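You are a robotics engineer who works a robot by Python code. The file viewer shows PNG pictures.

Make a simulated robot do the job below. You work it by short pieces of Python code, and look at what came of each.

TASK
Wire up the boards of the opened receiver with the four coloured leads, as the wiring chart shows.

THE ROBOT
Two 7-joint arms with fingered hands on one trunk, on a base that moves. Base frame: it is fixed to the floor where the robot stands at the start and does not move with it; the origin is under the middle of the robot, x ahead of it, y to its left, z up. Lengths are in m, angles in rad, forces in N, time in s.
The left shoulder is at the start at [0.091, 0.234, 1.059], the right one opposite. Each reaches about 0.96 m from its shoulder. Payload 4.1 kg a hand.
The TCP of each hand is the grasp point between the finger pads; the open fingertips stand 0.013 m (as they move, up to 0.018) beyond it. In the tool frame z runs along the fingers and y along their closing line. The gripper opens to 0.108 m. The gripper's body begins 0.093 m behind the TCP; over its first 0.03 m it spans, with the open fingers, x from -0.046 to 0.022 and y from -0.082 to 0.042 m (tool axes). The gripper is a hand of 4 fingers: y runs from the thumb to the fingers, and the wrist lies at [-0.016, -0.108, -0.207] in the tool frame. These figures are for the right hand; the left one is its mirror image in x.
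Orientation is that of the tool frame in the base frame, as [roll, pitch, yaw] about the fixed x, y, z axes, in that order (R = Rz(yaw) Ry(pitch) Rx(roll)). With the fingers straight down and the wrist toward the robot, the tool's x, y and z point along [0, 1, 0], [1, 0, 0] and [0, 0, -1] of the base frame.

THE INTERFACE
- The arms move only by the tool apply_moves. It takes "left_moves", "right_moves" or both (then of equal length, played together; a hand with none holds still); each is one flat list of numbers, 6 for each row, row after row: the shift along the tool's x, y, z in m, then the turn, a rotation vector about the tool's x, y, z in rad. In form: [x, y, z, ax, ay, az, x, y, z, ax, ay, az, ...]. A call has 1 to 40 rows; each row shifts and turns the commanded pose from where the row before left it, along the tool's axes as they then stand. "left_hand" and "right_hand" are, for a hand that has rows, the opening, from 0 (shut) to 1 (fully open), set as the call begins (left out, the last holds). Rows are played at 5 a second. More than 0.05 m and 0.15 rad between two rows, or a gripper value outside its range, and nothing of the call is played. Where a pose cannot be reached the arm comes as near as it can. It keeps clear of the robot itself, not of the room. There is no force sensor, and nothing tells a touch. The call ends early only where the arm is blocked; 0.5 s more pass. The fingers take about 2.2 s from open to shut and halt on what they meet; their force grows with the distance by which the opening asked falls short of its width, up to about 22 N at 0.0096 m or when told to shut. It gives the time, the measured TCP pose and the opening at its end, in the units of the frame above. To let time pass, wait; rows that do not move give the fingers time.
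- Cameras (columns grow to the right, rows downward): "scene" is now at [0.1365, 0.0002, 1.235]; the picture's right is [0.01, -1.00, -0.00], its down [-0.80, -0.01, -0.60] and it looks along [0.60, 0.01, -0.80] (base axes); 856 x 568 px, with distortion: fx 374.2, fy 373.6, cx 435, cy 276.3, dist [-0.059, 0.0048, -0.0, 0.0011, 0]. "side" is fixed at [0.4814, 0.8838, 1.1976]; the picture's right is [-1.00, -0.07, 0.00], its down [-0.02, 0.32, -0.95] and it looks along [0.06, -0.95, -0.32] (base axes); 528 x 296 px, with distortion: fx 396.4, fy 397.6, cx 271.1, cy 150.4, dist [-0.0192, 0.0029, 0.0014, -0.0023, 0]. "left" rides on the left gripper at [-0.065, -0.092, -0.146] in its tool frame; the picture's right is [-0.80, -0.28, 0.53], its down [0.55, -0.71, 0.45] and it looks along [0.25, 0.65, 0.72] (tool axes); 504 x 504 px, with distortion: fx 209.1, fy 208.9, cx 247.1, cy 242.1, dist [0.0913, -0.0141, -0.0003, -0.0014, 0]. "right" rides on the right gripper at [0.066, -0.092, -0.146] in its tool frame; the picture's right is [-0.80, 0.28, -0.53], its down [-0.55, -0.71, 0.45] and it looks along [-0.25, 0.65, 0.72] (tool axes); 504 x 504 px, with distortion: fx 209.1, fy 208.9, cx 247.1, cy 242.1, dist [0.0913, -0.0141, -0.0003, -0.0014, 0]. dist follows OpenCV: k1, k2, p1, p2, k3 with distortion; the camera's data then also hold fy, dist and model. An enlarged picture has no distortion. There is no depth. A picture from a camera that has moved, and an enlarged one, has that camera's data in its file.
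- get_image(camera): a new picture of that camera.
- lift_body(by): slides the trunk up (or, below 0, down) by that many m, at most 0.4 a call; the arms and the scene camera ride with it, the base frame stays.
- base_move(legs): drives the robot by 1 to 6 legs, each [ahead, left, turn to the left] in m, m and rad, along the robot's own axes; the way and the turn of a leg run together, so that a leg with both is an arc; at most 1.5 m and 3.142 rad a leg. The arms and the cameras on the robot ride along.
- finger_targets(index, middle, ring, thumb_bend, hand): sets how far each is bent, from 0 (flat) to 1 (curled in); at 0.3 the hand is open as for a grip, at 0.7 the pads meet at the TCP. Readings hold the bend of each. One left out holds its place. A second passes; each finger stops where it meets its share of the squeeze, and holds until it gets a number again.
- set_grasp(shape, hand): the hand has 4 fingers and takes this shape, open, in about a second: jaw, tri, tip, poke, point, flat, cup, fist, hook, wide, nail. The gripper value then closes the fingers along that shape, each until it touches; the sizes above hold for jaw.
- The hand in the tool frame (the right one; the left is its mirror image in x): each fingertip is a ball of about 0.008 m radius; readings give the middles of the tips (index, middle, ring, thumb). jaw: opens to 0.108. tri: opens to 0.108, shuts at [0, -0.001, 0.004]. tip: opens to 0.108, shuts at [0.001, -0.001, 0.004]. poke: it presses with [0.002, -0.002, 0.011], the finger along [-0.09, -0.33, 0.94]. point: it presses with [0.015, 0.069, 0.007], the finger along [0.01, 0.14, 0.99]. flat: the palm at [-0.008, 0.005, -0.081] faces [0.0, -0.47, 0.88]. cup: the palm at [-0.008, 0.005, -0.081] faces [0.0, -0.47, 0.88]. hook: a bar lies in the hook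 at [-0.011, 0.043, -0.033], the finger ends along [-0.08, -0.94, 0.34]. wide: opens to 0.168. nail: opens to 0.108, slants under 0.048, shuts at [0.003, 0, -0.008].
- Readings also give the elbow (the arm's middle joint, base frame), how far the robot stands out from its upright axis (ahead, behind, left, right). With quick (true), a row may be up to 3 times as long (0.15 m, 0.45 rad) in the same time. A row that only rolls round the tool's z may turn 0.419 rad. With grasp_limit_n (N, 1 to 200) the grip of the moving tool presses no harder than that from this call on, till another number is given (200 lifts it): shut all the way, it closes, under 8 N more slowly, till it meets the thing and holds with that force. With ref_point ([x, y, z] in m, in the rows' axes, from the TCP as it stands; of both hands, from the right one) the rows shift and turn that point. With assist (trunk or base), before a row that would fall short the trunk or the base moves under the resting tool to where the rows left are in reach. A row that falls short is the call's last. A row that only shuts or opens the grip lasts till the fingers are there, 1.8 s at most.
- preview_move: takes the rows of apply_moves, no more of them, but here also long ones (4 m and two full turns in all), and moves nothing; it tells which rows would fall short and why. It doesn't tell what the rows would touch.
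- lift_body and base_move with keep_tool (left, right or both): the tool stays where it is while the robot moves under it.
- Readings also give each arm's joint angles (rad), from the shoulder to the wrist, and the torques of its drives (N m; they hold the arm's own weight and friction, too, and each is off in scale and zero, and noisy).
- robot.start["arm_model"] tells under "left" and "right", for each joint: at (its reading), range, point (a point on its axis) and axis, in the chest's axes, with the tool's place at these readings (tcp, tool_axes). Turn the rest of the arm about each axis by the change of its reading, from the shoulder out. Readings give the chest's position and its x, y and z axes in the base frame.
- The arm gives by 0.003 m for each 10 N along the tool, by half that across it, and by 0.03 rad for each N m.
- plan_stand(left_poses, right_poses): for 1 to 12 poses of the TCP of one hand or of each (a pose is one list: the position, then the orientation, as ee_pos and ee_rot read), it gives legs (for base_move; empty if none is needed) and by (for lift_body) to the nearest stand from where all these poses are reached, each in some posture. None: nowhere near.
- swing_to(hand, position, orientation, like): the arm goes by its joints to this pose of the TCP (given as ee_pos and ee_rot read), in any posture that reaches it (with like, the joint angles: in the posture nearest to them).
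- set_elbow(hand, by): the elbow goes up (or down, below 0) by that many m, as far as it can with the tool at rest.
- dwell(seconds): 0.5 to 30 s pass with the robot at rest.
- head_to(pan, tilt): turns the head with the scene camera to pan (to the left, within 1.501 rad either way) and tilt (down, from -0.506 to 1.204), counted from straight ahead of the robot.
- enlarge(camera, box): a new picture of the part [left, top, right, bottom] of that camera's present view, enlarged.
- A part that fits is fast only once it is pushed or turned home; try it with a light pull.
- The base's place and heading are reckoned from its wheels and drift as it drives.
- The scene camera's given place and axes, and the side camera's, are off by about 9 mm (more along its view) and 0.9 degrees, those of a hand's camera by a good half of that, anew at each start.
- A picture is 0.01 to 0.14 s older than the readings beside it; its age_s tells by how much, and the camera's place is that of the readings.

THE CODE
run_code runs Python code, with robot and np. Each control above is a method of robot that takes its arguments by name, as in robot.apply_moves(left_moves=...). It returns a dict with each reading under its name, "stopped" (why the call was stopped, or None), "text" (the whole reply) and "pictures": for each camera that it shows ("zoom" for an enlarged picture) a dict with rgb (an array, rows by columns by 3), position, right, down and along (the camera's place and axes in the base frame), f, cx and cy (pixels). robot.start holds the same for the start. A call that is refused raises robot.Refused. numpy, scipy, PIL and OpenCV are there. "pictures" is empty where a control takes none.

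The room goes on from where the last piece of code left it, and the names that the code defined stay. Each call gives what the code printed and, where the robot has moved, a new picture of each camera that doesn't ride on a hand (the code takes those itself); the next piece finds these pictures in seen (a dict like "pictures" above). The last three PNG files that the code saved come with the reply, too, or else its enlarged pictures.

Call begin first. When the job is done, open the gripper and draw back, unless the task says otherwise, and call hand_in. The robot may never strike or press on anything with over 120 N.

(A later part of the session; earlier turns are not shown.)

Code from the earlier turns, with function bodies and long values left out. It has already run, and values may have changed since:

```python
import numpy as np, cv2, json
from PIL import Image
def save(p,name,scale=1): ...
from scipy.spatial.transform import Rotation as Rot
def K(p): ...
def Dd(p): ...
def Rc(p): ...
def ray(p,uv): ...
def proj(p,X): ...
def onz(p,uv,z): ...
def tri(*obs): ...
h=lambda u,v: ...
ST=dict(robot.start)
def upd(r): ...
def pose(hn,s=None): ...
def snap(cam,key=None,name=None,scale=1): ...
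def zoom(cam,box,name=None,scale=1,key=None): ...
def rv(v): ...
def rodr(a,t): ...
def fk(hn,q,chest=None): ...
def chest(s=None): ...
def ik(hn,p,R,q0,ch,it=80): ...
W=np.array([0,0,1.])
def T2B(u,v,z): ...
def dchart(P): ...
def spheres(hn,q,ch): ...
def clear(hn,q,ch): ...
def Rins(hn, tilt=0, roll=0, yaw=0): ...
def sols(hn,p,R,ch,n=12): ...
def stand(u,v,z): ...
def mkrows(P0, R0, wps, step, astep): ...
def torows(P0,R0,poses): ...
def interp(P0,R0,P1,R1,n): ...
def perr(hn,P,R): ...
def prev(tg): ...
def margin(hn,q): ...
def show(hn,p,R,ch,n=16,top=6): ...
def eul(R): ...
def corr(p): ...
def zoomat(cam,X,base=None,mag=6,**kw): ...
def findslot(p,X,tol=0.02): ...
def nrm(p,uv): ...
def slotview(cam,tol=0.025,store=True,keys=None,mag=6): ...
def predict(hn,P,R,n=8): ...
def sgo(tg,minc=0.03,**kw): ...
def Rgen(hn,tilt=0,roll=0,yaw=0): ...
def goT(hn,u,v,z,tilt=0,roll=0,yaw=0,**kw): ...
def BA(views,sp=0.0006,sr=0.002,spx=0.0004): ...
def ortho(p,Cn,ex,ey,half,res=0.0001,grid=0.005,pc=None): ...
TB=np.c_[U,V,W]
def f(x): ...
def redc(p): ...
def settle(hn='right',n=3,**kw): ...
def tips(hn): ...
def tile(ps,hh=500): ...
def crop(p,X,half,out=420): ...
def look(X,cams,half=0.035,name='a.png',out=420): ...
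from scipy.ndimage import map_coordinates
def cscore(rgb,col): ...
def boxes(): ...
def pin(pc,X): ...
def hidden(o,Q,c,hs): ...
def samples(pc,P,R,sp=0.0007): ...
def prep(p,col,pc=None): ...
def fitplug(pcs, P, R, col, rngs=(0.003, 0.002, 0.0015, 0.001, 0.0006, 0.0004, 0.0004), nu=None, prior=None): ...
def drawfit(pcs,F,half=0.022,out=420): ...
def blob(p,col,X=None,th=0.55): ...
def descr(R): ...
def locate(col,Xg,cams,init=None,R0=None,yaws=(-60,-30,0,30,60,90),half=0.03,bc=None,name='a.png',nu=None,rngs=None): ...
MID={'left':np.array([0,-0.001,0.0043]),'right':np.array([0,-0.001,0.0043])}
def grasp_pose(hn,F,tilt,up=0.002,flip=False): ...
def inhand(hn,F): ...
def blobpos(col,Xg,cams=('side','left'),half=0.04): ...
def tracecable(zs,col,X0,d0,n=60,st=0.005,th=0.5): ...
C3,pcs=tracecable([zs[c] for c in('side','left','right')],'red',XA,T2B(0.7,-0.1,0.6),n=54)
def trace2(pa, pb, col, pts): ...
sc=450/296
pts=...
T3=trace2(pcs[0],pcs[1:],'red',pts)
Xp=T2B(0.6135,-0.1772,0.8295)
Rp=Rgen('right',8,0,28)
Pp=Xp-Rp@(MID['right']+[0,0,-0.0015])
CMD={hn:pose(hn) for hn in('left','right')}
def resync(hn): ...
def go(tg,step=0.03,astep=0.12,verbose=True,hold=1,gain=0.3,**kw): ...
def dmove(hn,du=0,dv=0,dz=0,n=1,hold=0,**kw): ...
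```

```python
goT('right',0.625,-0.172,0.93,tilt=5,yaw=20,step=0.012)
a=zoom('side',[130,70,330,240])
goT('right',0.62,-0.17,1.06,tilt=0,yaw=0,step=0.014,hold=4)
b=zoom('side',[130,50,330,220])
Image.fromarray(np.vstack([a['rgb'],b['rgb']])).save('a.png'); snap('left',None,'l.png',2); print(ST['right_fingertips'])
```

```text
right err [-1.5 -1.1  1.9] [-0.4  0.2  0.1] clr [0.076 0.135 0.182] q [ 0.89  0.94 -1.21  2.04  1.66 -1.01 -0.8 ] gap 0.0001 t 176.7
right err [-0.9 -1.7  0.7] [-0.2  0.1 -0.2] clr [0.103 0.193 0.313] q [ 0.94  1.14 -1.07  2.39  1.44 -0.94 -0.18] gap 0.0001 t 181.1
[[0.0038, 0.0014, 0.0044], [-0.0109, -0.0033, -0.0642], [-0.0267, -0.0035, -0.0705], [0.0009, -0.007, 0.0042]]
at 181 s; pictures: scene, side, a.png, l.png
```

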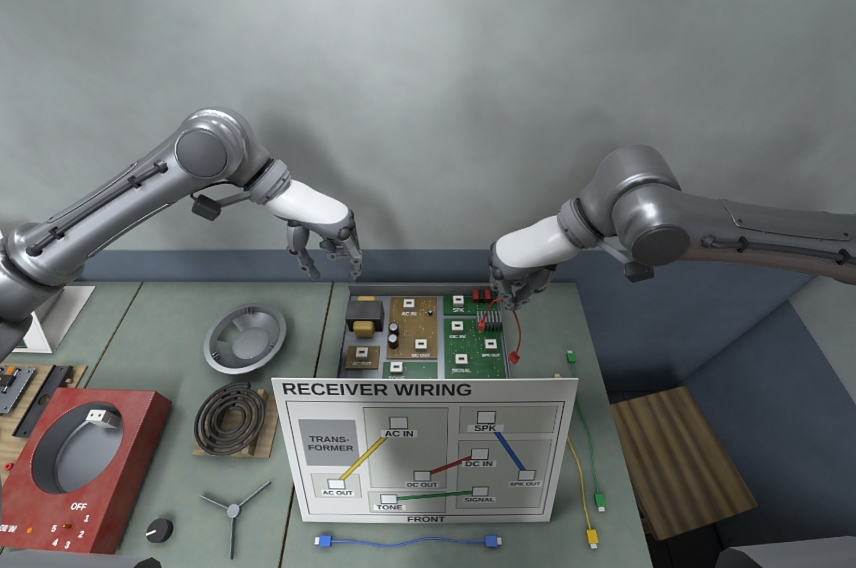

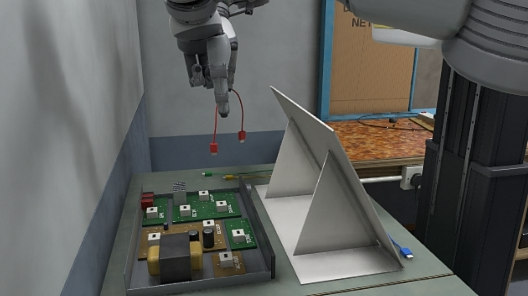

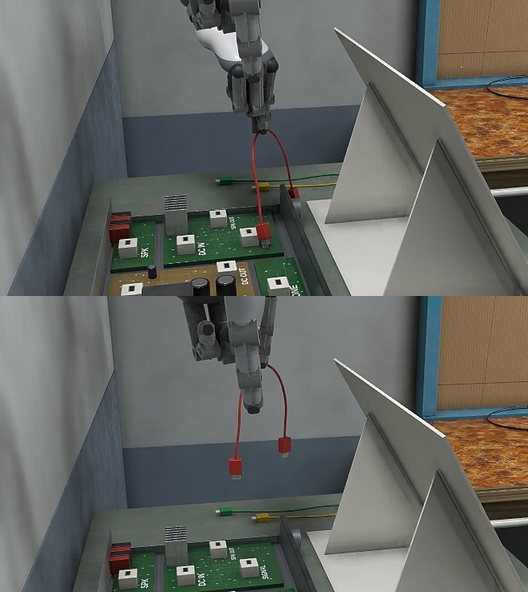

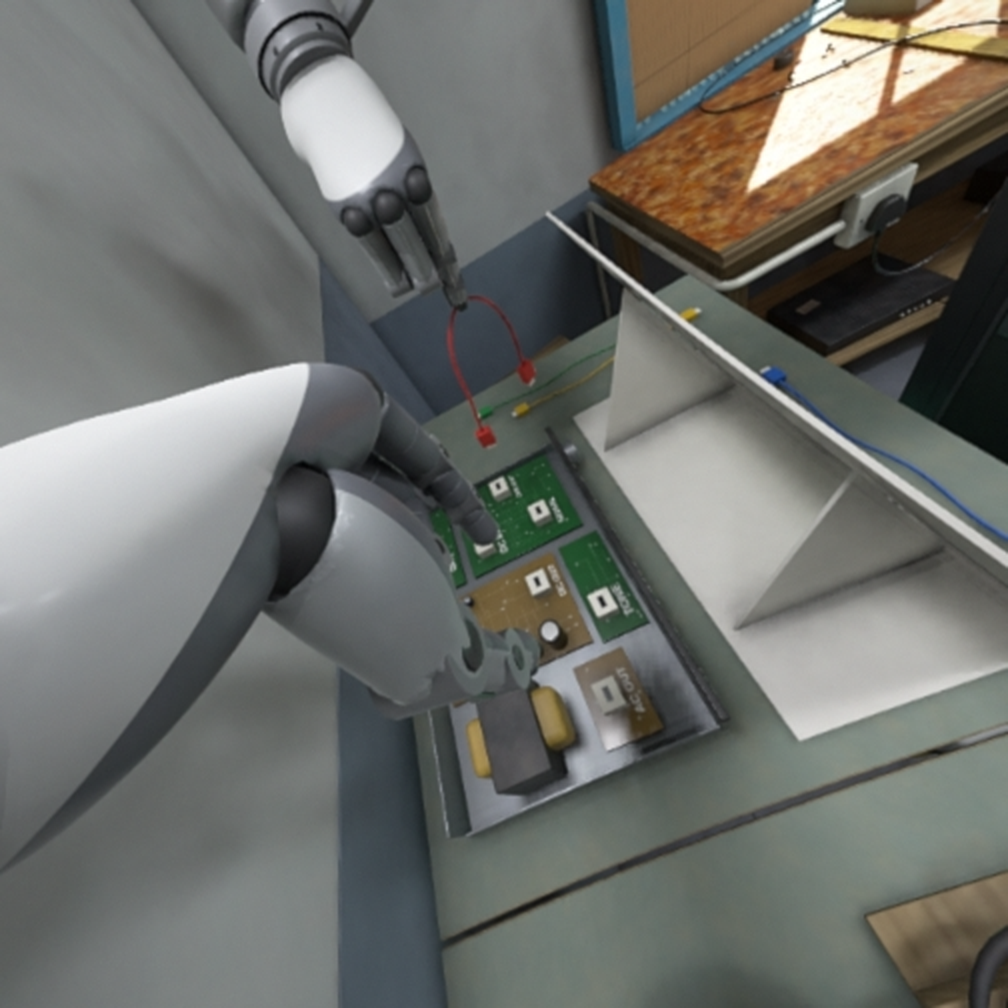

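```python
Sb=snap('scene');Db=snap('side');Lb=snap('left')
XB,e=tri((corr(Db),(214,148)),(corr(Lb),h(485,436)));print(XB@TB,e)
XA,e=tri((corr(Db),(242,135)),(corr(Lb),h(526,370)));print(XA@TB,e)
FB=locate('red',XB,['side','scene','left'],bc=['side','left'],name='a.png')
FA=locate('red',XA,['side','scene','left'],bc=['side','left'],name='b.png')
```

```text
[ 0.6567 -0.1474  0.927 ] [0.0015, 0.0015]
[ 0.5848 -0.1986  0.938 ] [0.0009, 0.0009]
blob [ 0.6566 -0.1439  0.9285] [0.0006, 0.0006]
red [ 0.6567 -0.1429  0.9289] axis [-0.006  0.034 -0.999] width [-0.988  0.154  0.011] yaw 81.1 ['side', 'scene', 'left'] [(91, 123), (67, 85), (80, 110)] sh [[-0.3, -0.1, -0.1], [-0.2, 0.5, -0.1], [0.5, -0.5, 0.3]]
blob [ 0.5854 -0.1945  0.9386] [0.0007, 0.0007]
red [ 0.5856 -0.1921  0.9396] axis [-0.     0.045 -0.999] width [0.826 0.563 0.025] yaw -55.7 ['side', 'scene', 'left'] [(98, 119), (76, 83), (102, 113)] sh [[-0.3, 0.2, -0.4], [-0.4, 0.1, 0.1], [0.7, -0.3, 0.4]]
at 181 s; pictures: a.png, b.png
```

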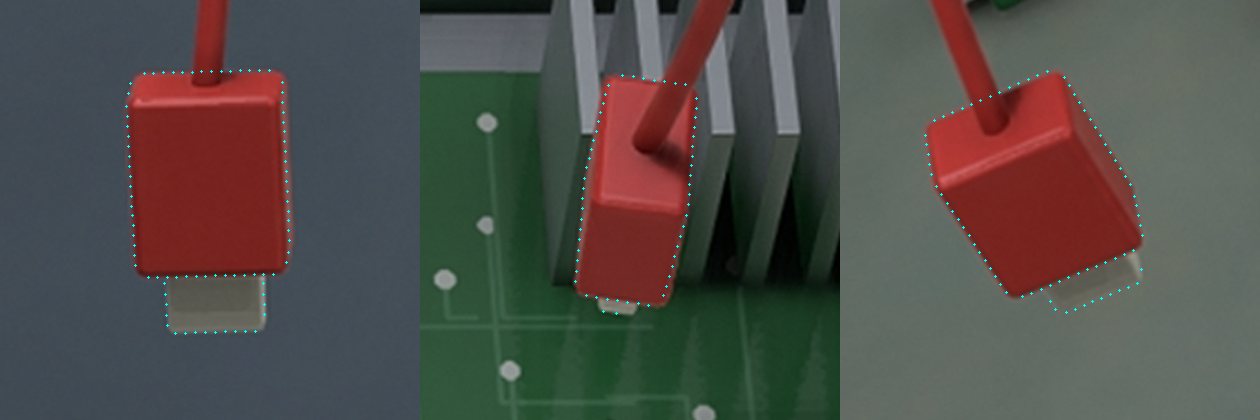

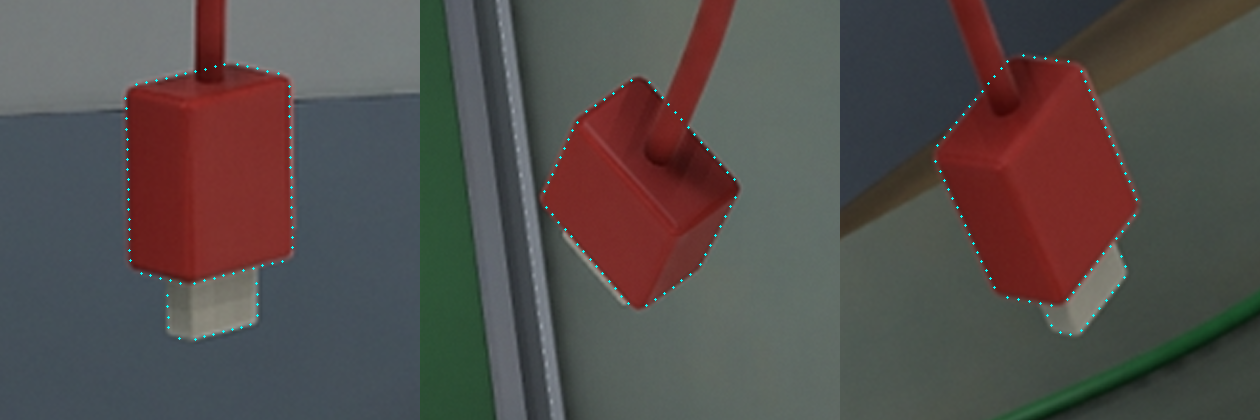

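```python
def handsph(hn,P,R):
    sg=1 if hn=='right' else -1
    L=[(0,0.018,0.004,0.009),(0.003,0.028,-0.014,0.01),(0.008,0.032,-0.035,0.011),(0.012,0.03,-0.058,0.011),(0.014,0.027,-0.078,0.012),(-0.01,0.03,-0.035,0.011),(-0.032,0.03,-0.037,0.011),(-0.035,0.027,-0.08,0.012),(-0.01,0.027,-0.08,0.012),(-0.01,0,-0.055,0.012),(-0.028,-0.003,-0.06,0.012),
       (0,-0.02,0.003,0.009),(0,-0.035,-0.015,0.011),(0,-0.045,-0.045,0.014),(0,-0.04,-0.075,0.018),(0.002,0,-0.095,0.022),(-0.027,0,-0.095,0.022),(-0.012,-0.03,-0.115,0.033),(-0.016,-0.06,-0.145,0.036),(-0.016,-0.085,-0.177,0.042),(-0.016,-0.108,-0.207,0.048),(0.066,-0.092,-0.146,0.022),(0.04,-0.085,-0.155,0.012)]
    L=np.array(L);L[:,0]*=sg; return np.c_[L[:,:3]@R.T+P,L[:,3]]
def hh(PL,RL,PR,RR):
    a=handsph('left',PL,RL);b=handsph('right',PR,RR); D=np.linalg.norm(a[:,None,:3]-b[None,:,:3],axis=2)-a[:,None,3]-b[None,:,3]; i,j=np.unravel_index(D.argmin(),D.shape); return round(D.min(),3),i,j
for roll in(0,20,35):
  for tl in(18,25):
    PR=T2B(0.66,-0.17,1.14);RR=Rgen('right',0,roll,0)
    F2=dict(P=FB['P']+T2B(0.04,0,0.08),R=FB['R']); Pg,Rg=grasp_pose('left',F2,tl)
    print(roll,tl,hh(Pg,Rg,PR,RR),predict('left',Pg,Rg),predict('right',PR,RR)[:2])
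print(Rg.T@TB)
```

```text
0 18 (np.float64(0.015), np.int64(22), np.int64(2)) (array([-0.0289,  0.1117,  0.2141]), True, array([ 0.6845,  0.2749, -1.0077,  2.0303,  0.2617, -1.5578,  1.2969])) (array([0.1141, 0.1487, 0.3208]), True)
0 25 (np.float64(0.011), np.int64(21), np.int64(2)) (array([-0.0282,  0.1105,  0.1996]), True, array([ 0.6158,  0.2901, -0.952 ,  2.0497,  0.276 , -1.4527,  1.2901])) (array([0.1141, 0.1487, 0.3208]), True)
20 18 (np.float64(0.015), np.int64(21), np.int64(2)) (array([-0.0289,  0.1117,  0.2141]), True, array([ 0.6845,  0.2749, -1.0077,  2.0303,  0.2617, -1.5578,  1.2969])) (array([0.1132, 0.1487, 0.3192]), True)
20 25 (np.float64(0.016), np.int64(21), np.int64(2)) (array([-0.0282,  0.1105,  0.1996]), True, array([ 0.6158,  0.2901, -0.952 ,  2.0497,  0.276 , -1.4527,  1.2901])) (array([0.1132, 0.1487, 0.3192]), True)
35 18 (np.float64(0.017), np.int64(21), np.int64(2)) (array([-0.0289,  0.1117,  0.2141]), True, array([ 0.6845,  0.2749, -1.0077,  2.0303,  0.2617, -1.5578,  1.2969])) (array([0.1124, 0.1487, 0.3178]), True)
35 25 (np.float64(0.023), np.int64(21), np.int64(2)) (array([-0.0282,  0.1105,  0.1996]), True, array([ 0.6158,  0.2901, -0.952 ,  2.0497,  0.276 , -1.4527,  1.2901])) (array([0.1124, 0.1487, 0.3178]), True)
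[[ 0.1374  0.9093 -0.3929]
 [ 0.988  -0.1542 -0.0114]
 [-0.071  -0.3866 -0.9195]]
at 181 s; pictures: none, as the robot has not moved
```

```python
upd(robot.lift_body(by=0.05)); resync('left');resync('right')
r=upd(robot.set_elbow(hand='left',by=0.12)); print(ST['left_joint angles'],np.array(ST['left_elbow'])@TB,ST['chest position']); resync('left')
goT('right',0.66,-0.17,1.17,roll=30,step=0.012,astep=0.06,hold=4)
F2=dict(P=FB['P']+T2B(0.04,0,0.11),R=FB['R']); Pg,Rg=grasp_pose('left',F2,22)
print(predict('left',Pg,Rg))
```

```text
[1.134, 1.171, -1.157, 2.117, 1.934, -0.977, -0.504] [0.493  0.4729 1.3877] [0.176, -0.0063, 1.3904]
right err [ 1.  -0.7  1.7] [0.1 0.  0.1] clr [0.186 0.152 0.396] q [ 0.72  1.2  -0.72  2.18  2.15 -0.72 -0.85] gap 0.0001 t 187.9
(array([0.0872, 0.111 , 0.2862]), True, array([ 0.8609,  0.4689, -1.2608,  2.0408,  0.3406, -1.3183,  1.621 ]))
at 188 s; pictures: scene, side
```

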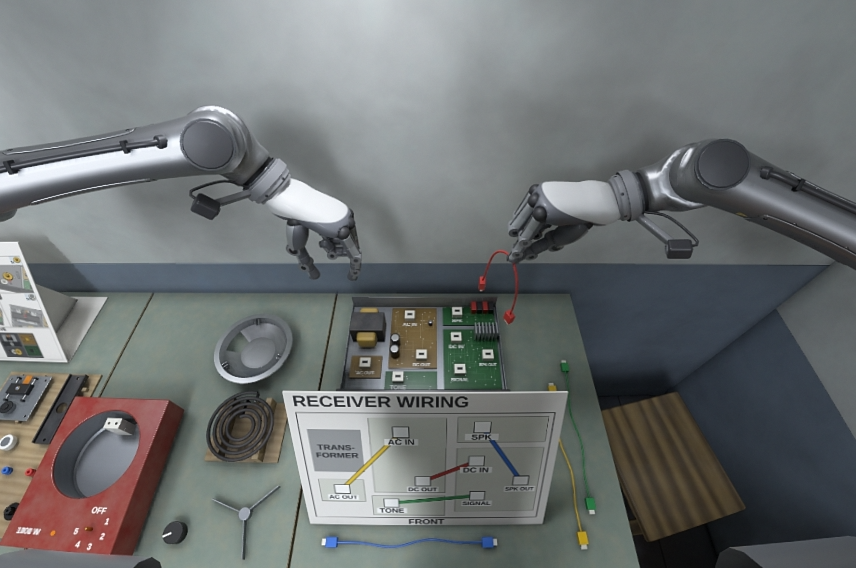

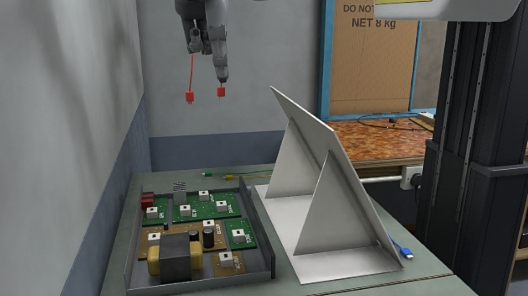

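```python
Sb=snap('scene');Db=snap('side')
XB,e=tri((corr(Db),(189,96)),(corr(Sb),(483,283)));print(XB@TB,e)
FB=locate('red',XB,['side','scene'],R0=FB['R'],yaws=(0,),name=None)
def backdir(hn,Rg,F):
    b=Rg[:,0]*(1 if hn=='left' else -1); b=b-F['R'][:,0]*(b@F['R'][:,0]); return b/np.linalg.norm(b)
Pg,Rg=grasp_pose('left',FB,22); back=backdir('left',Rg,FB); print(back@TB,hh(Pg,Rg,*pose('right')))
sgo({'left':(Pg+back*0.13+W*0.03,Rg)},left_hand=0.33)
sgo({'left':(Pg+back*0.03,Rg)},step=0.02)
FB=locate('red',FB['P'],['side','scene','left'],R0=FB['R'],yaws=(0,),bc=['scene','left'])
inhand('left',FB);
```

```text
[ 0.7033 -0.1424  1.0454] [0.0001, 0.0001]
blob [ 0.7022 -0.1407  1.0455] [0.0002, 0.0002]
red [ 0.7022 -0.1404  1.0456] axis [-0.013  0.031 -0.999] width [-0.997  0.071  0.015] yaw 85.9 ['side', 'scene'] [(91, 121), (58, 88)] sh [[0.0, 0.1, -0.1], [-0.0, -0.1, 0.1]]
[0.0719 0.9969 0.0305] (np.float64(0.01), np.int64(21), np.int64(2))
left err [ 1.6 -1.1 -1.6] [ 0.  -0.1  0. ] clr [0.156 0.1   0.328] q [ 0.81  0.8  -1.14  2.25  0.45 -1.27  1.61] gap 0.035 t 191.4
left err [-0.7  2.4  0.7] [ 0.1 -0.1 -0.1] clr [0.097 0.11  0.297] q [ 0.84  0.54 -1.24  2.1   0.32 -1.36  1.67] gap 0.035 t 193.6
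blob [ 0.6999 -0.142   1.0493] [0.0002, 0.0002]
red [ 0.7017 -0.1422  1.0475] axis [ 0.008  0.025 -1.   ] width [-0.997  0.077 -0.006] yaw 85.6 ['side', 'scene', 'left'] [(53, 121), (66, 89), (65, 80)] sh [[1.1, -0.1, 0.7], [-0.4, 0.2, -0.3], [-0.7, -0.1, -0.4]]
left plug in tool mm [-31.4  -0.5  17.7] axis [0.369 0.02  0.929] width [-0.011  1.    -0.017] | tips in plug frame [[0.2, 25.1, -34.4], [-2.0, -25.3, -36.1]] gap 0.035
at 194 s; pictures: scene, side, a.png
```

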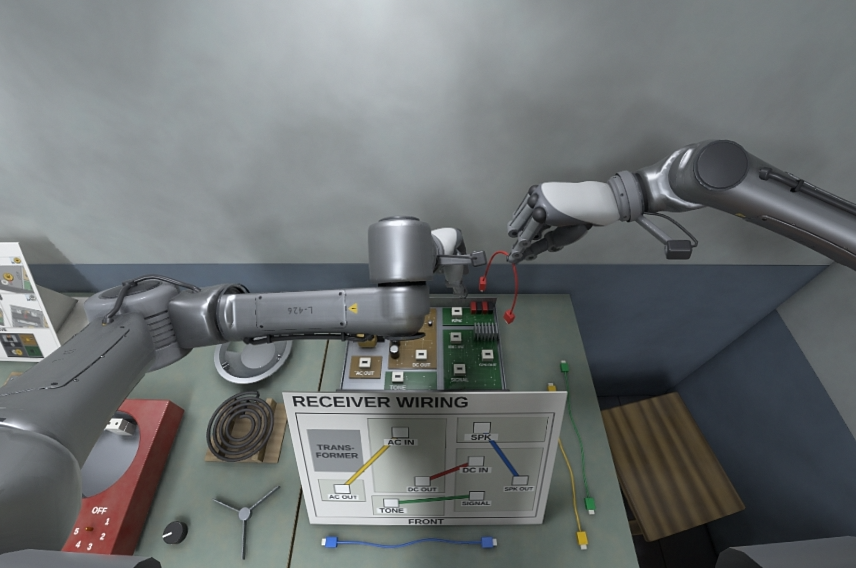

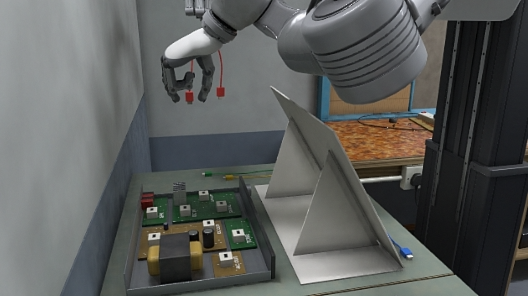

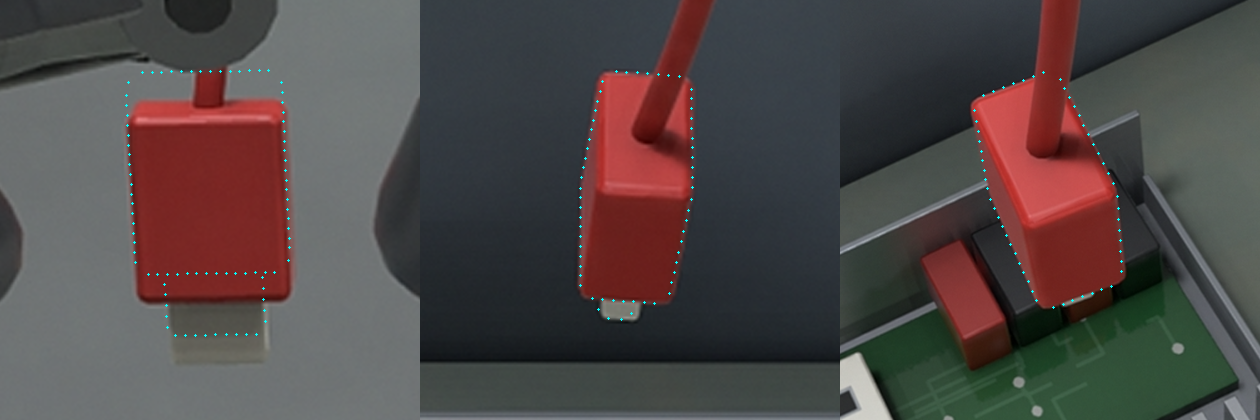

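```python
FB=locate('red',FB['P'],['side','scene','left'],R0=FB['R'],yaws=(0,),bc=['side','left','scene'],name=None)
Pg,Rg=grasp_pose('left',FB,22); print(hh(Pg,Rg,*pose('right')))
go({'left':(Pg,Rg)},step=0.006,hold=2)
FB=locate('red',FB['P'],['side','scene','left'],init=FB['P'],R0=FB['R'],yaws=(0,))
inhand('left',FB);
```

```text
blob [ 0.7026 -0.1428  1.045 ] [0.0001, 0.0004, 0.0004]
red [ 0.7024 -0.1425  1.0454] axis [ 0.004  0.032 -0.999] width [-0.997  0.079 -0.002] yaw 85.5 ['side', 'scene', 'left'] [(103, 121), (68, 89), (61, 81)] sh [[0.4, 0.1, -0.3], [0.2, 0.1, 0.1], [-0.6, -0.2, 0.2]]
(np.float64(0.013), np.int64(21), np.int64(2))
left err [ 0.6 -1.3  1.1] [ 0.2 -0.1  0.3] clr [0.089 0.11  0.296] q [ 0.87  0.46 -1.27  2.05  0.29 -1.38  1.7 ] gap 0.035 t 196.4
red [ 0.7022 -0.1425  1.0446] axis [ 0.007  0.015 -1.   ] width [-0.995  0.098 -0.005] yaw 84.4 ['side', 'scene', 'left'] [(93, 122), (26, 89), (62, 79)] sh [[0.5, -0.2, 0.3], [0.3, -0.1, 0.3], [-0.8, 0.3, -0.6]]
left plug in tool mm [ 2.5 -1.8  7.5] axis [0.356 0.002 0.934] width [-0.024  1.     0.007] | tips in plug frame [[-3.3, 26.6, 0.3], [-4.6, -23.9, -0.3]] gap 0.035
at 196 s; pictures: scene, side, a.png
```

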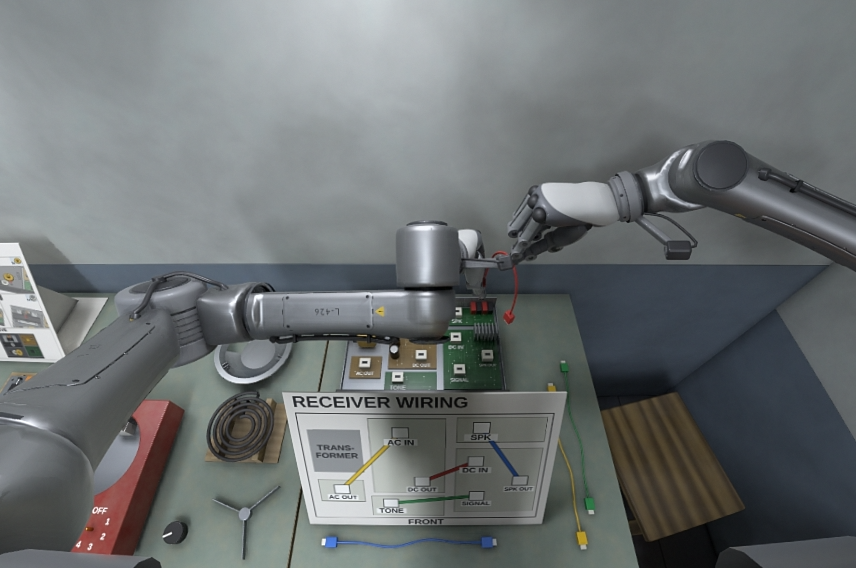

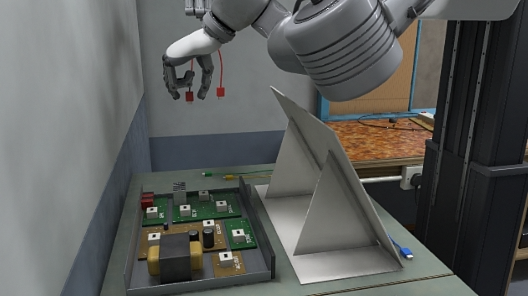

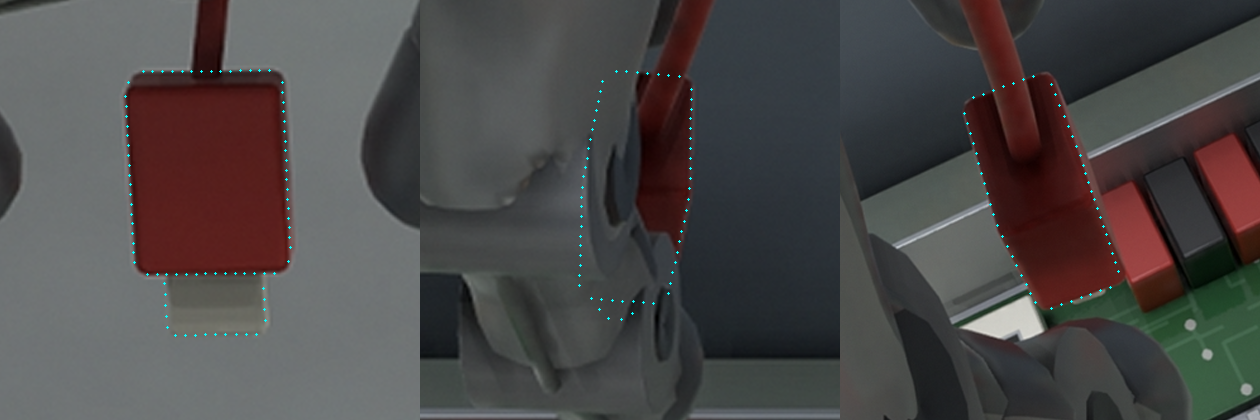

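```python
dmove('left',0,0,-0.001,hold=1)
settle('left',1,left_hand=0,grasp_limit_n=7); settle('left',3)
print(ST['left_finger_gap'],ST['left_fingertips'],ST['t'])
FB=locate('red',FB['P'],['side','left','right'],init=FB['P'],R0=FB['R'],yaws=(0,))
inhand('left',FB);
```

```text
0.0098 [[-0.0026, 0.0118, 0.0055], [0.0085, -0.003, -0.0629], [0.0272, -0.0049, -0.0715], [0.0003, -0.0158, 0.0024]] 200.1
red [ 0.703  -0.1439  1.0453] axis [-0.007 -0.005 -1.   ] width [-0.99   0.143  0.006] yaw 81.8 ['side', 'left', 'right'] [(73, 123), (21, 80), (87, 114)] sh [[-0.1, -0.2, 0.0], [-0.1, 0.3, -0.1], [0.3, -0.1, 0.1]]
left plug in tool mm [-0.4 -1.6  5.4] axis [ 0.337 -0.01   0.941] width [-0.063  0.997  0.033] | tips in plug frame [[-0.8, 13.5, 1.1], [-2.5, -14.3, -0.7]] gap 0.0098
at 200 s; pictures: scene, side, a.png
```

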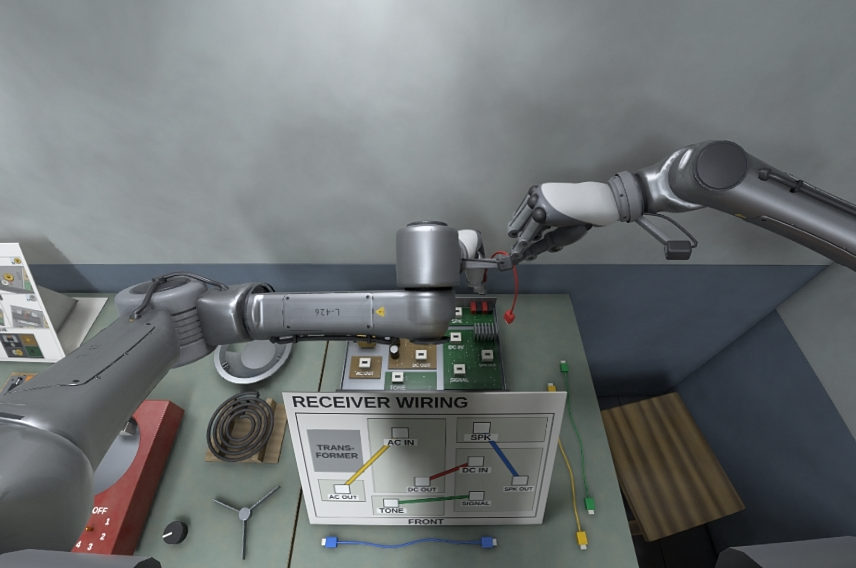

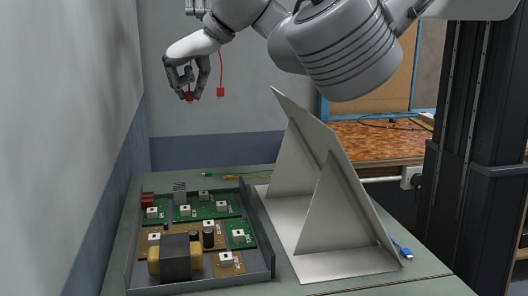

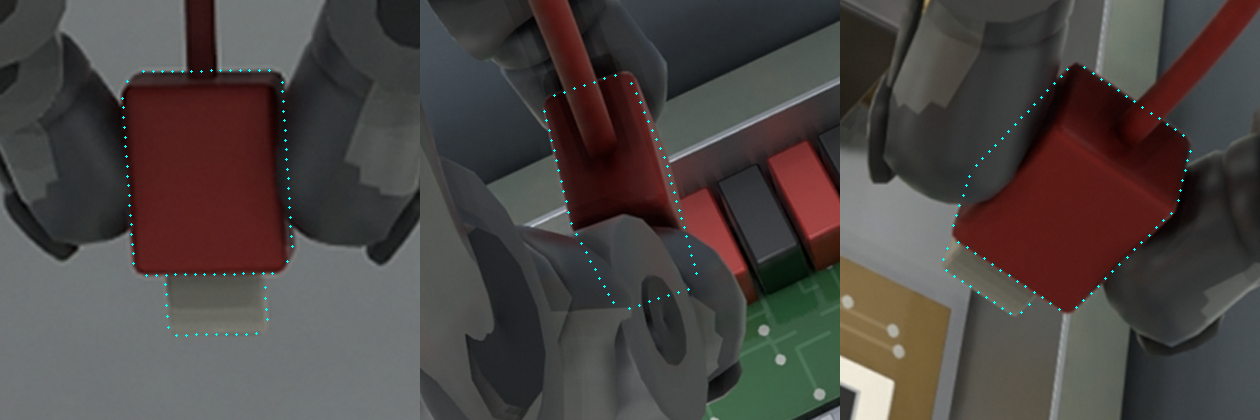

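```python
def keep(hn,F):
    p,R=pose(hn); HELD[hn]=((F['P']-p)@R,R.T@F['R'])
def heldpose(hn):
    p,R=pose(hn); return p+R@HELD[hn][0],R@HELD[hn][1]
HELD={}; keep('left',FB)
PL,RL=CMD['left'];PR,RR=CMD['right']
PL2=PL+T2B(-0.02,0.05,0.08); PR2=PR+T2B(0,-0.0,0.03)
print(hh(PL2,RL,PR2,RR))
sgo({'left':(PL2,RL),'right':(PR2,RR)},step=0.015)
PL3=PL+T2B(-0.03,0.07,0.17); PR3=T2B(0.66,-0.175,1.19)
print(hh(PL3,RL,PR3,RR))
sgo({'left':(PL3,RL),'right':(PR3,RR)},step=0.015)
zoom('scene',[330,100,630,330],'a.png')
snap('right',None,'r.png',2);
```

```text
(np.float64(0.064), np.int64(14), np.int64(0))
left err [-1.  -0.7 -1.6] [ 0.1 -0.1 -0.2] clr [0.144 0.134 0.366] q [ 0.92  0.59 -1.16  2.3   0.44 -1.53  1.7 ] gap 0.0098 t 203.0
right err [ 0.4 -0.  -1.2] [0. 0. 0.] clr [0.207 0.153 0.425] q [ 0.76  1.22 -0.69  2.2   2.17 -0.73 -0.8 ] gap 0.0001 t 203.0
(np.float64(0.068), np.int64(11), np.int64(1))
left err [-1.4 -0.3 -0.4] [ 0.1 -0.1 -0.2] clr [0.208 0.144 0.423] q [ 1.03  0.65 -1.    2.43  0.67 -1.66  1.73] gap 0.0098 t 205.1
right err [0.4 1.1 0. ] [0. 0. 0.] clr [0.2   0.153 0.416] q [ 0.74  1.22 -0.7   2.19  2.17 -0.73 -0.84] gap 0.0001 t 205.1
at 205 s; pictures: scene, side, a.png, r.png
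```

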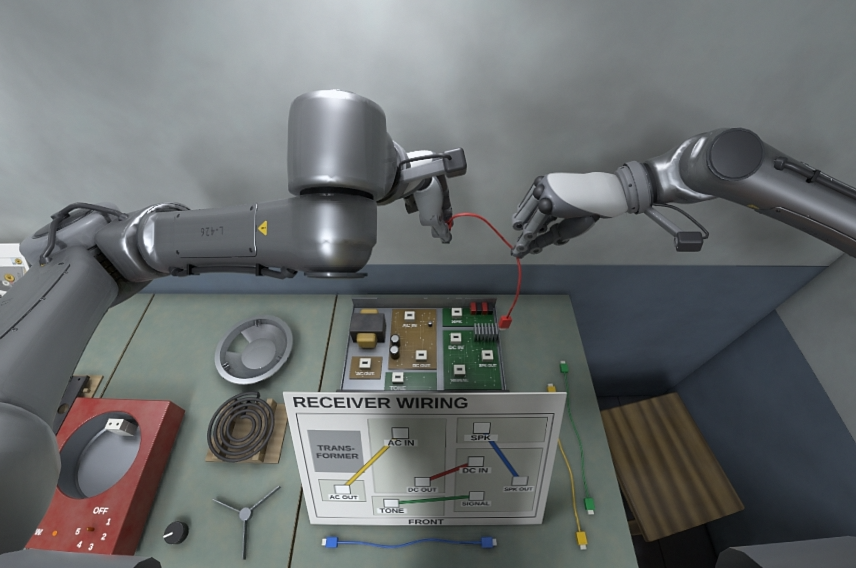

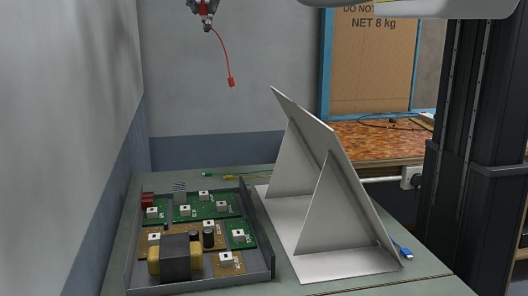

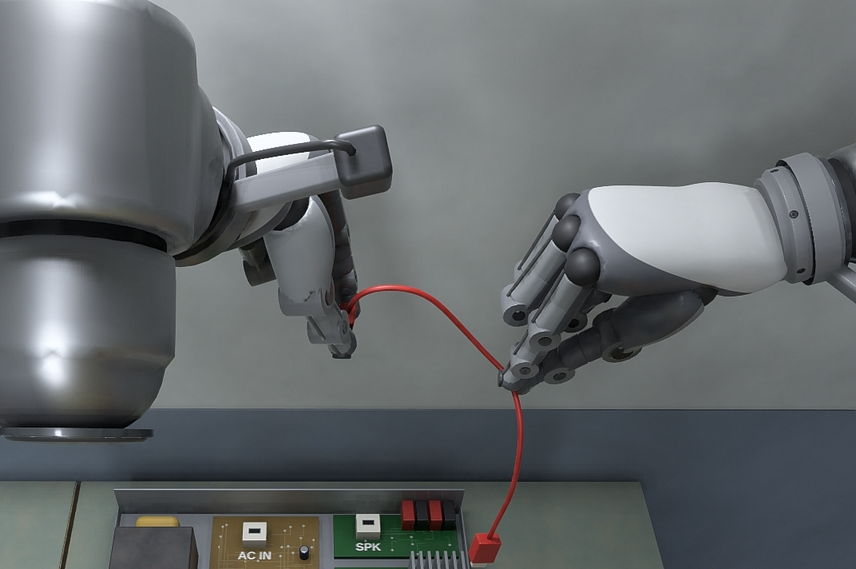

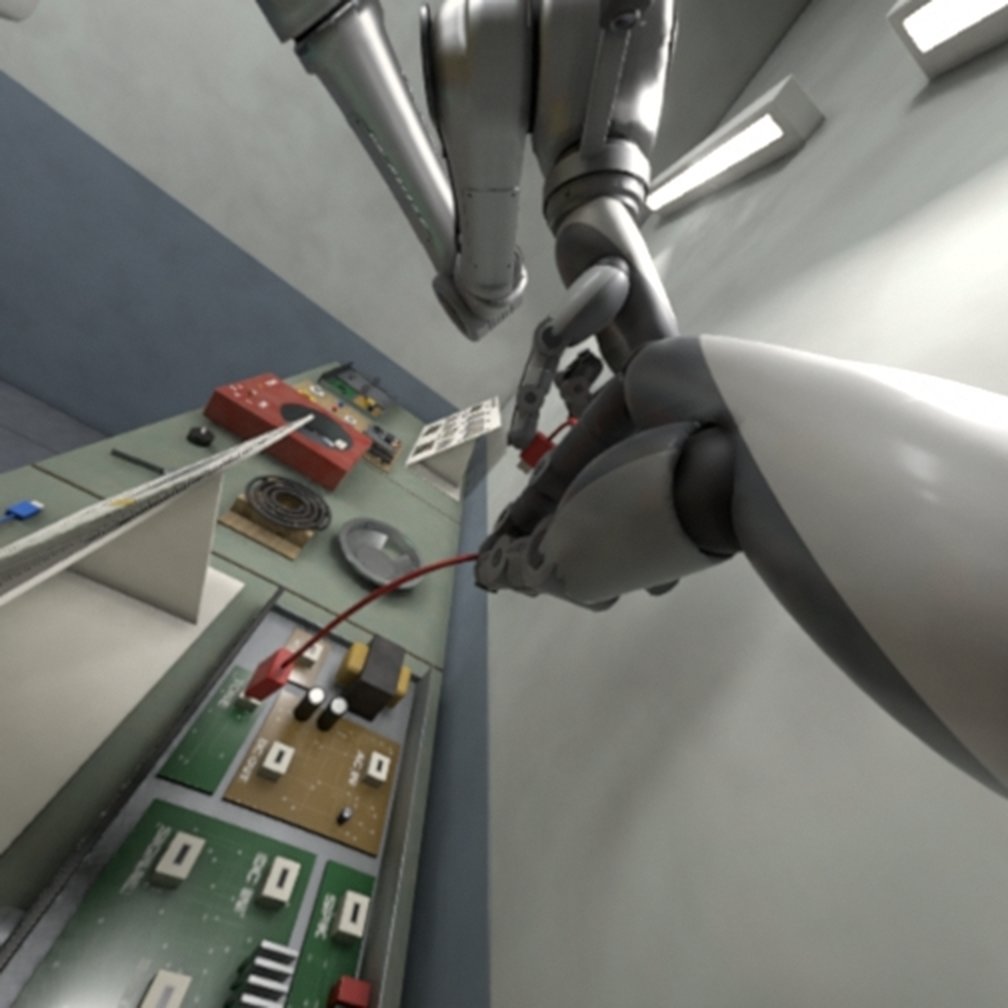

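```python
settle('right',1,right_hand=0.35,grasp_limit_n=200)
P,R=CMD['right']
go({'right':(P-R[:,2]*0.04+T2B(0,-0.05,0),R)},step=0.015,hold=4)
print(ST['left_finger_gap'],ST['left_fingertips'])
zoom('scene',[330,100,630,380],'a.png')
snap('right',None,'r.png',2);
```

```text
right err [0.  0.5 0.1] [ 0.  0. -0.] clr [0.232 0.152 0.45 ] q [ 0.66  1.35 -0.52  2.12  2.4  -0.89 -0.99] gap 0.0393 t 209.0
0.0098 [[-0.002, 0.0125, 0.0053], [0.0085, -0.003, -0.0629], [0.0272, -0.0049, -0.0715], [0.0004, -0.0144, 0.0027]]
at 211 s; pictures: scene, side, a.png, r.png
```

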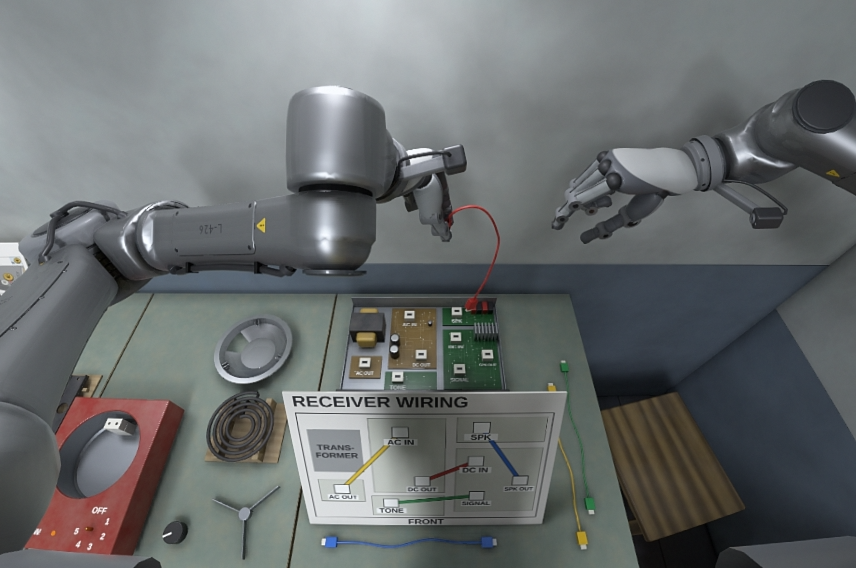

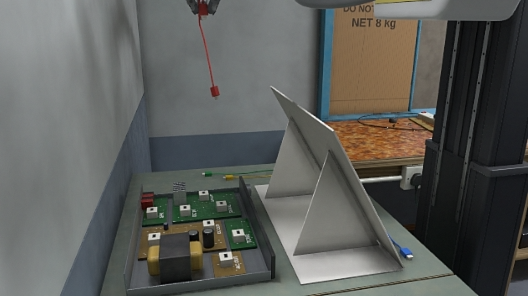

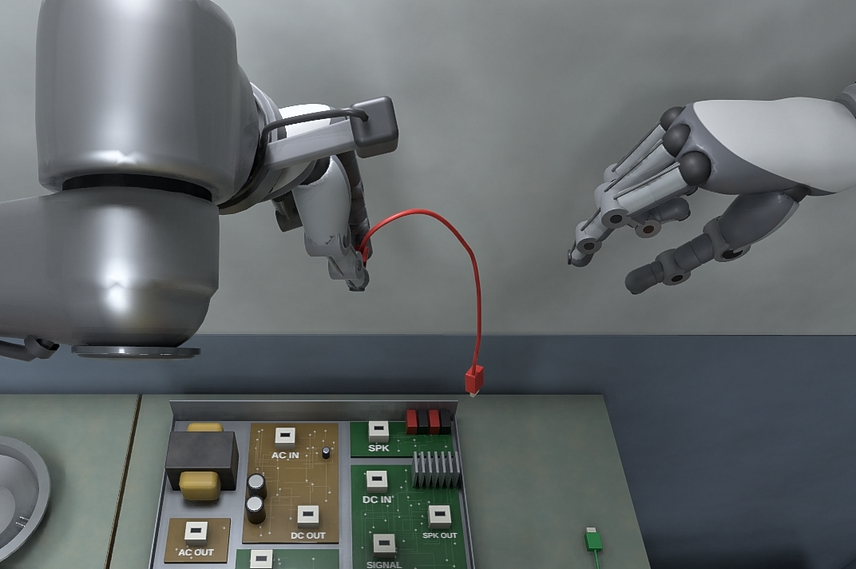

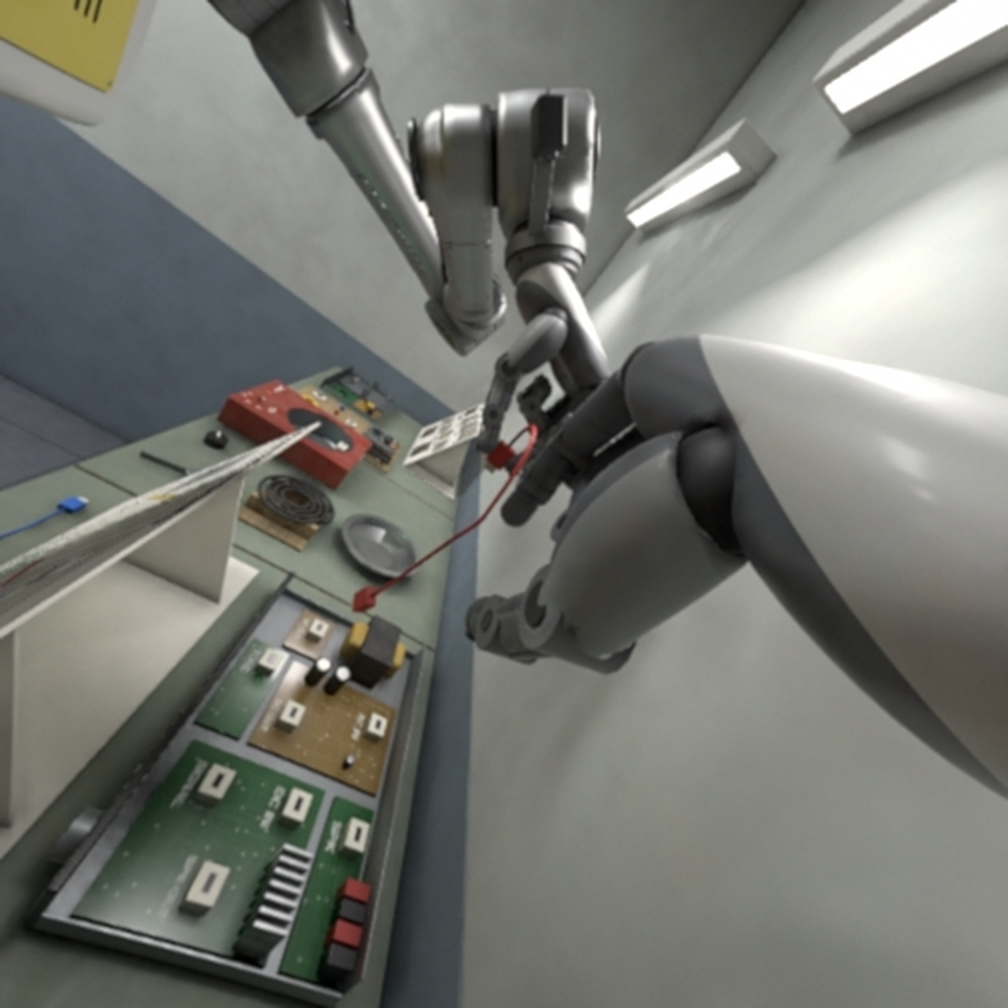

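```python
upd(robot.dwell(seconds=3))
def findplug(col,Xg,cams=('side','scene'),half=0.07):
    zs=look(Xg,cams,half=half,name=None); cands=[]
    for c in cams:
        p=zs[c];pc=corr(p); m=(cscore(p['rgb'],col)>0.55).astype(np.uint8); sc=p['f']/np.linalg.norm(Xg-pc['position']); k=max(3,int(sc*0.0062))
        m=cv2.morphologyEx(m,cv2.MORPH_OPEN,cv2.getStructuringElement(cv2.MORPH_ELLIPSE,(k,k))); n,lab,st,cen=cv2.connectedComponentsWithStats(m)
        cands.append([(pc,cen[i]) for i in range(1,n) if st[i,4]<(sc*0.03)**2])
    import itertools; best=None
    for ob in itertools.product(*cands):
        X,e=tri(*ob); c=max(e)*10+np.linalg.norm(X-Xg)*0.3
        if best is None or c<best[0]: best=(c,X,e)
    print('found',(best[1]@TB).round(4),best[2]); return best[1]
XA=findplug('red',T2B(0.66,-0.14,1.045),('side','scene','right'))
FA=locate('red',XA,['side','scene','right'],init=XA)
print(ST['left_finger_gap'],ST['left_fingertips'])
```

```text
found [ 0.6723 -0.1358  1.0552] [0.0004, 0.0005, 0.0007]
red [ 0.6723 -0.1358  1.0551] axis [-0.203  0.1   -0.974] width [-0.679  0.702  0.214] yaw 44.1 ['side', 'scene', 'right'] [(77, 121), (76, 97), (103, 114)] sh [[0.0, 0.1, -0.5], [-0.3, -0.2, -0.0], [0.3, 0.1, 0.5]]
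0.0098 [[-0.002, 0.0125, 0.0053], [0.0085, -0.003, -0.0629], [0.0272, -0.0049, -0.0715], [0.0004, -0.0144, 0.0027]]
at 217 s; pictures: scene, side, a.png
```

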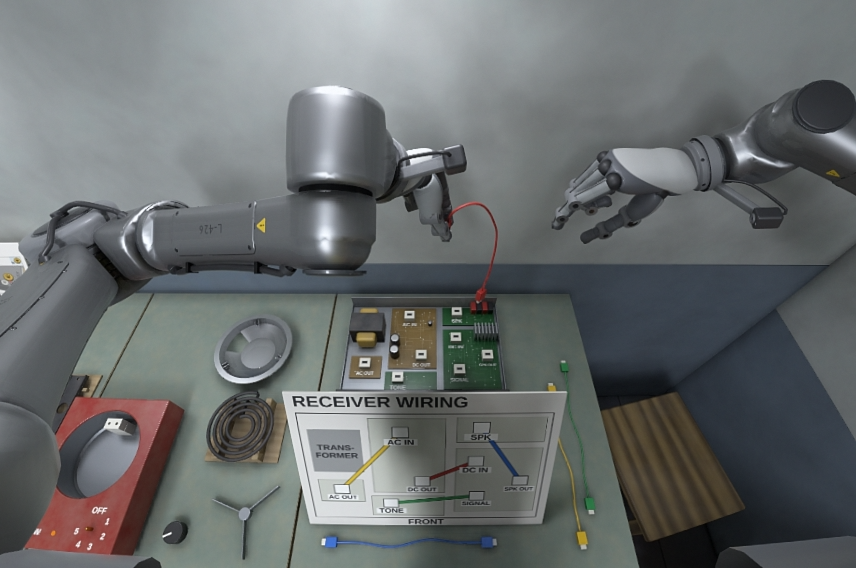

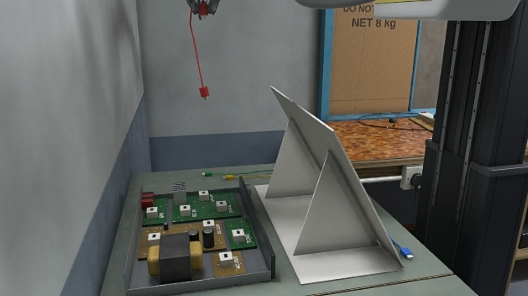

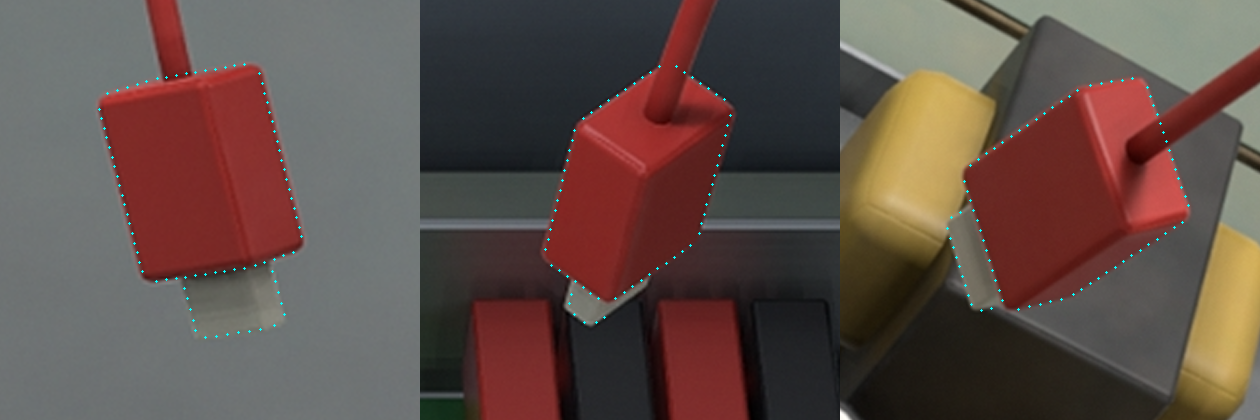

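```python
PL,RL=CMD['left']
RL2=rv(W*np.radians(-48))@RL; PL2=T2B(0.69,-0.08,1.19)
sgo({'left':(PL2,RL2),'right':(T2B(0.68,-0.28,1.08),Rgen('right',15))},step=0.015,astep=0.06)
upd(robot.dwell(seconds=3))
XA=findplug('red',T2B(0.64,-0.125,1.03),('side','scene','right'))
FA=locate('red',XA,['side','scene','right'],init=XA,yaws=(-30,0,30))
Pg,Rg=grasp_pose('right',FA,18);print(hh(*pose('left'),Pg,Rg),predict('right',Pg,Rg))
print(ST['left_finger_gap'],ST['left_fingertips'])
```

```text
left err [-0.1  0.6  1.3] [-0.  -0.   0.2] clr [0.233 0.107 0.435] q [ 1.06  0.77 -0.95  2.15  1.28 -1.09  0.7 ] gap 0.0098 t 220.6
right err [ 1.1 -0.2  0.6] [-0.1 -0.3 -0. ] clr [0.187 0.079 0.329] q [ 0.87  1.14 -0.93  1.92  1.96 -1.19 -0.69] gap 0.0393 t 220.6
found [ 0.6601 -0.1354  1.0261] [0.0018, 0.002, 0.0003]
red [ 0.659  -0.1349  1.0249] axis [-0.065  0.181 -0.981] width [-0.203  0.961  0.19 ] yaw 11.9 ['side', 'scene', 'right'] [(80, 104), (60, 101), (70, 89)] sh [[-0.5, -0.0, 0.2], [-0.2, 0.1, -0.2], [0.7, -0.0, 0.0]]
(np.float64(0.054), np.int64(0), np.int64(15)) (array([0.1567, 0.0524, 0.2693]), True, array([ 0.8894,  0.7884, -0.9917,  1.7334,  1.9998, -1.2213, -0.8199]))
0.0098 [[-0.002, 0.0125, 0.0053], [0.0085, -0.003, -0.0629], [0.0272, -0.0049, -0.0715], [0.0004, -0.0144, 0.0027]]
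at 224 s; pictures: scene, side, a.png
```

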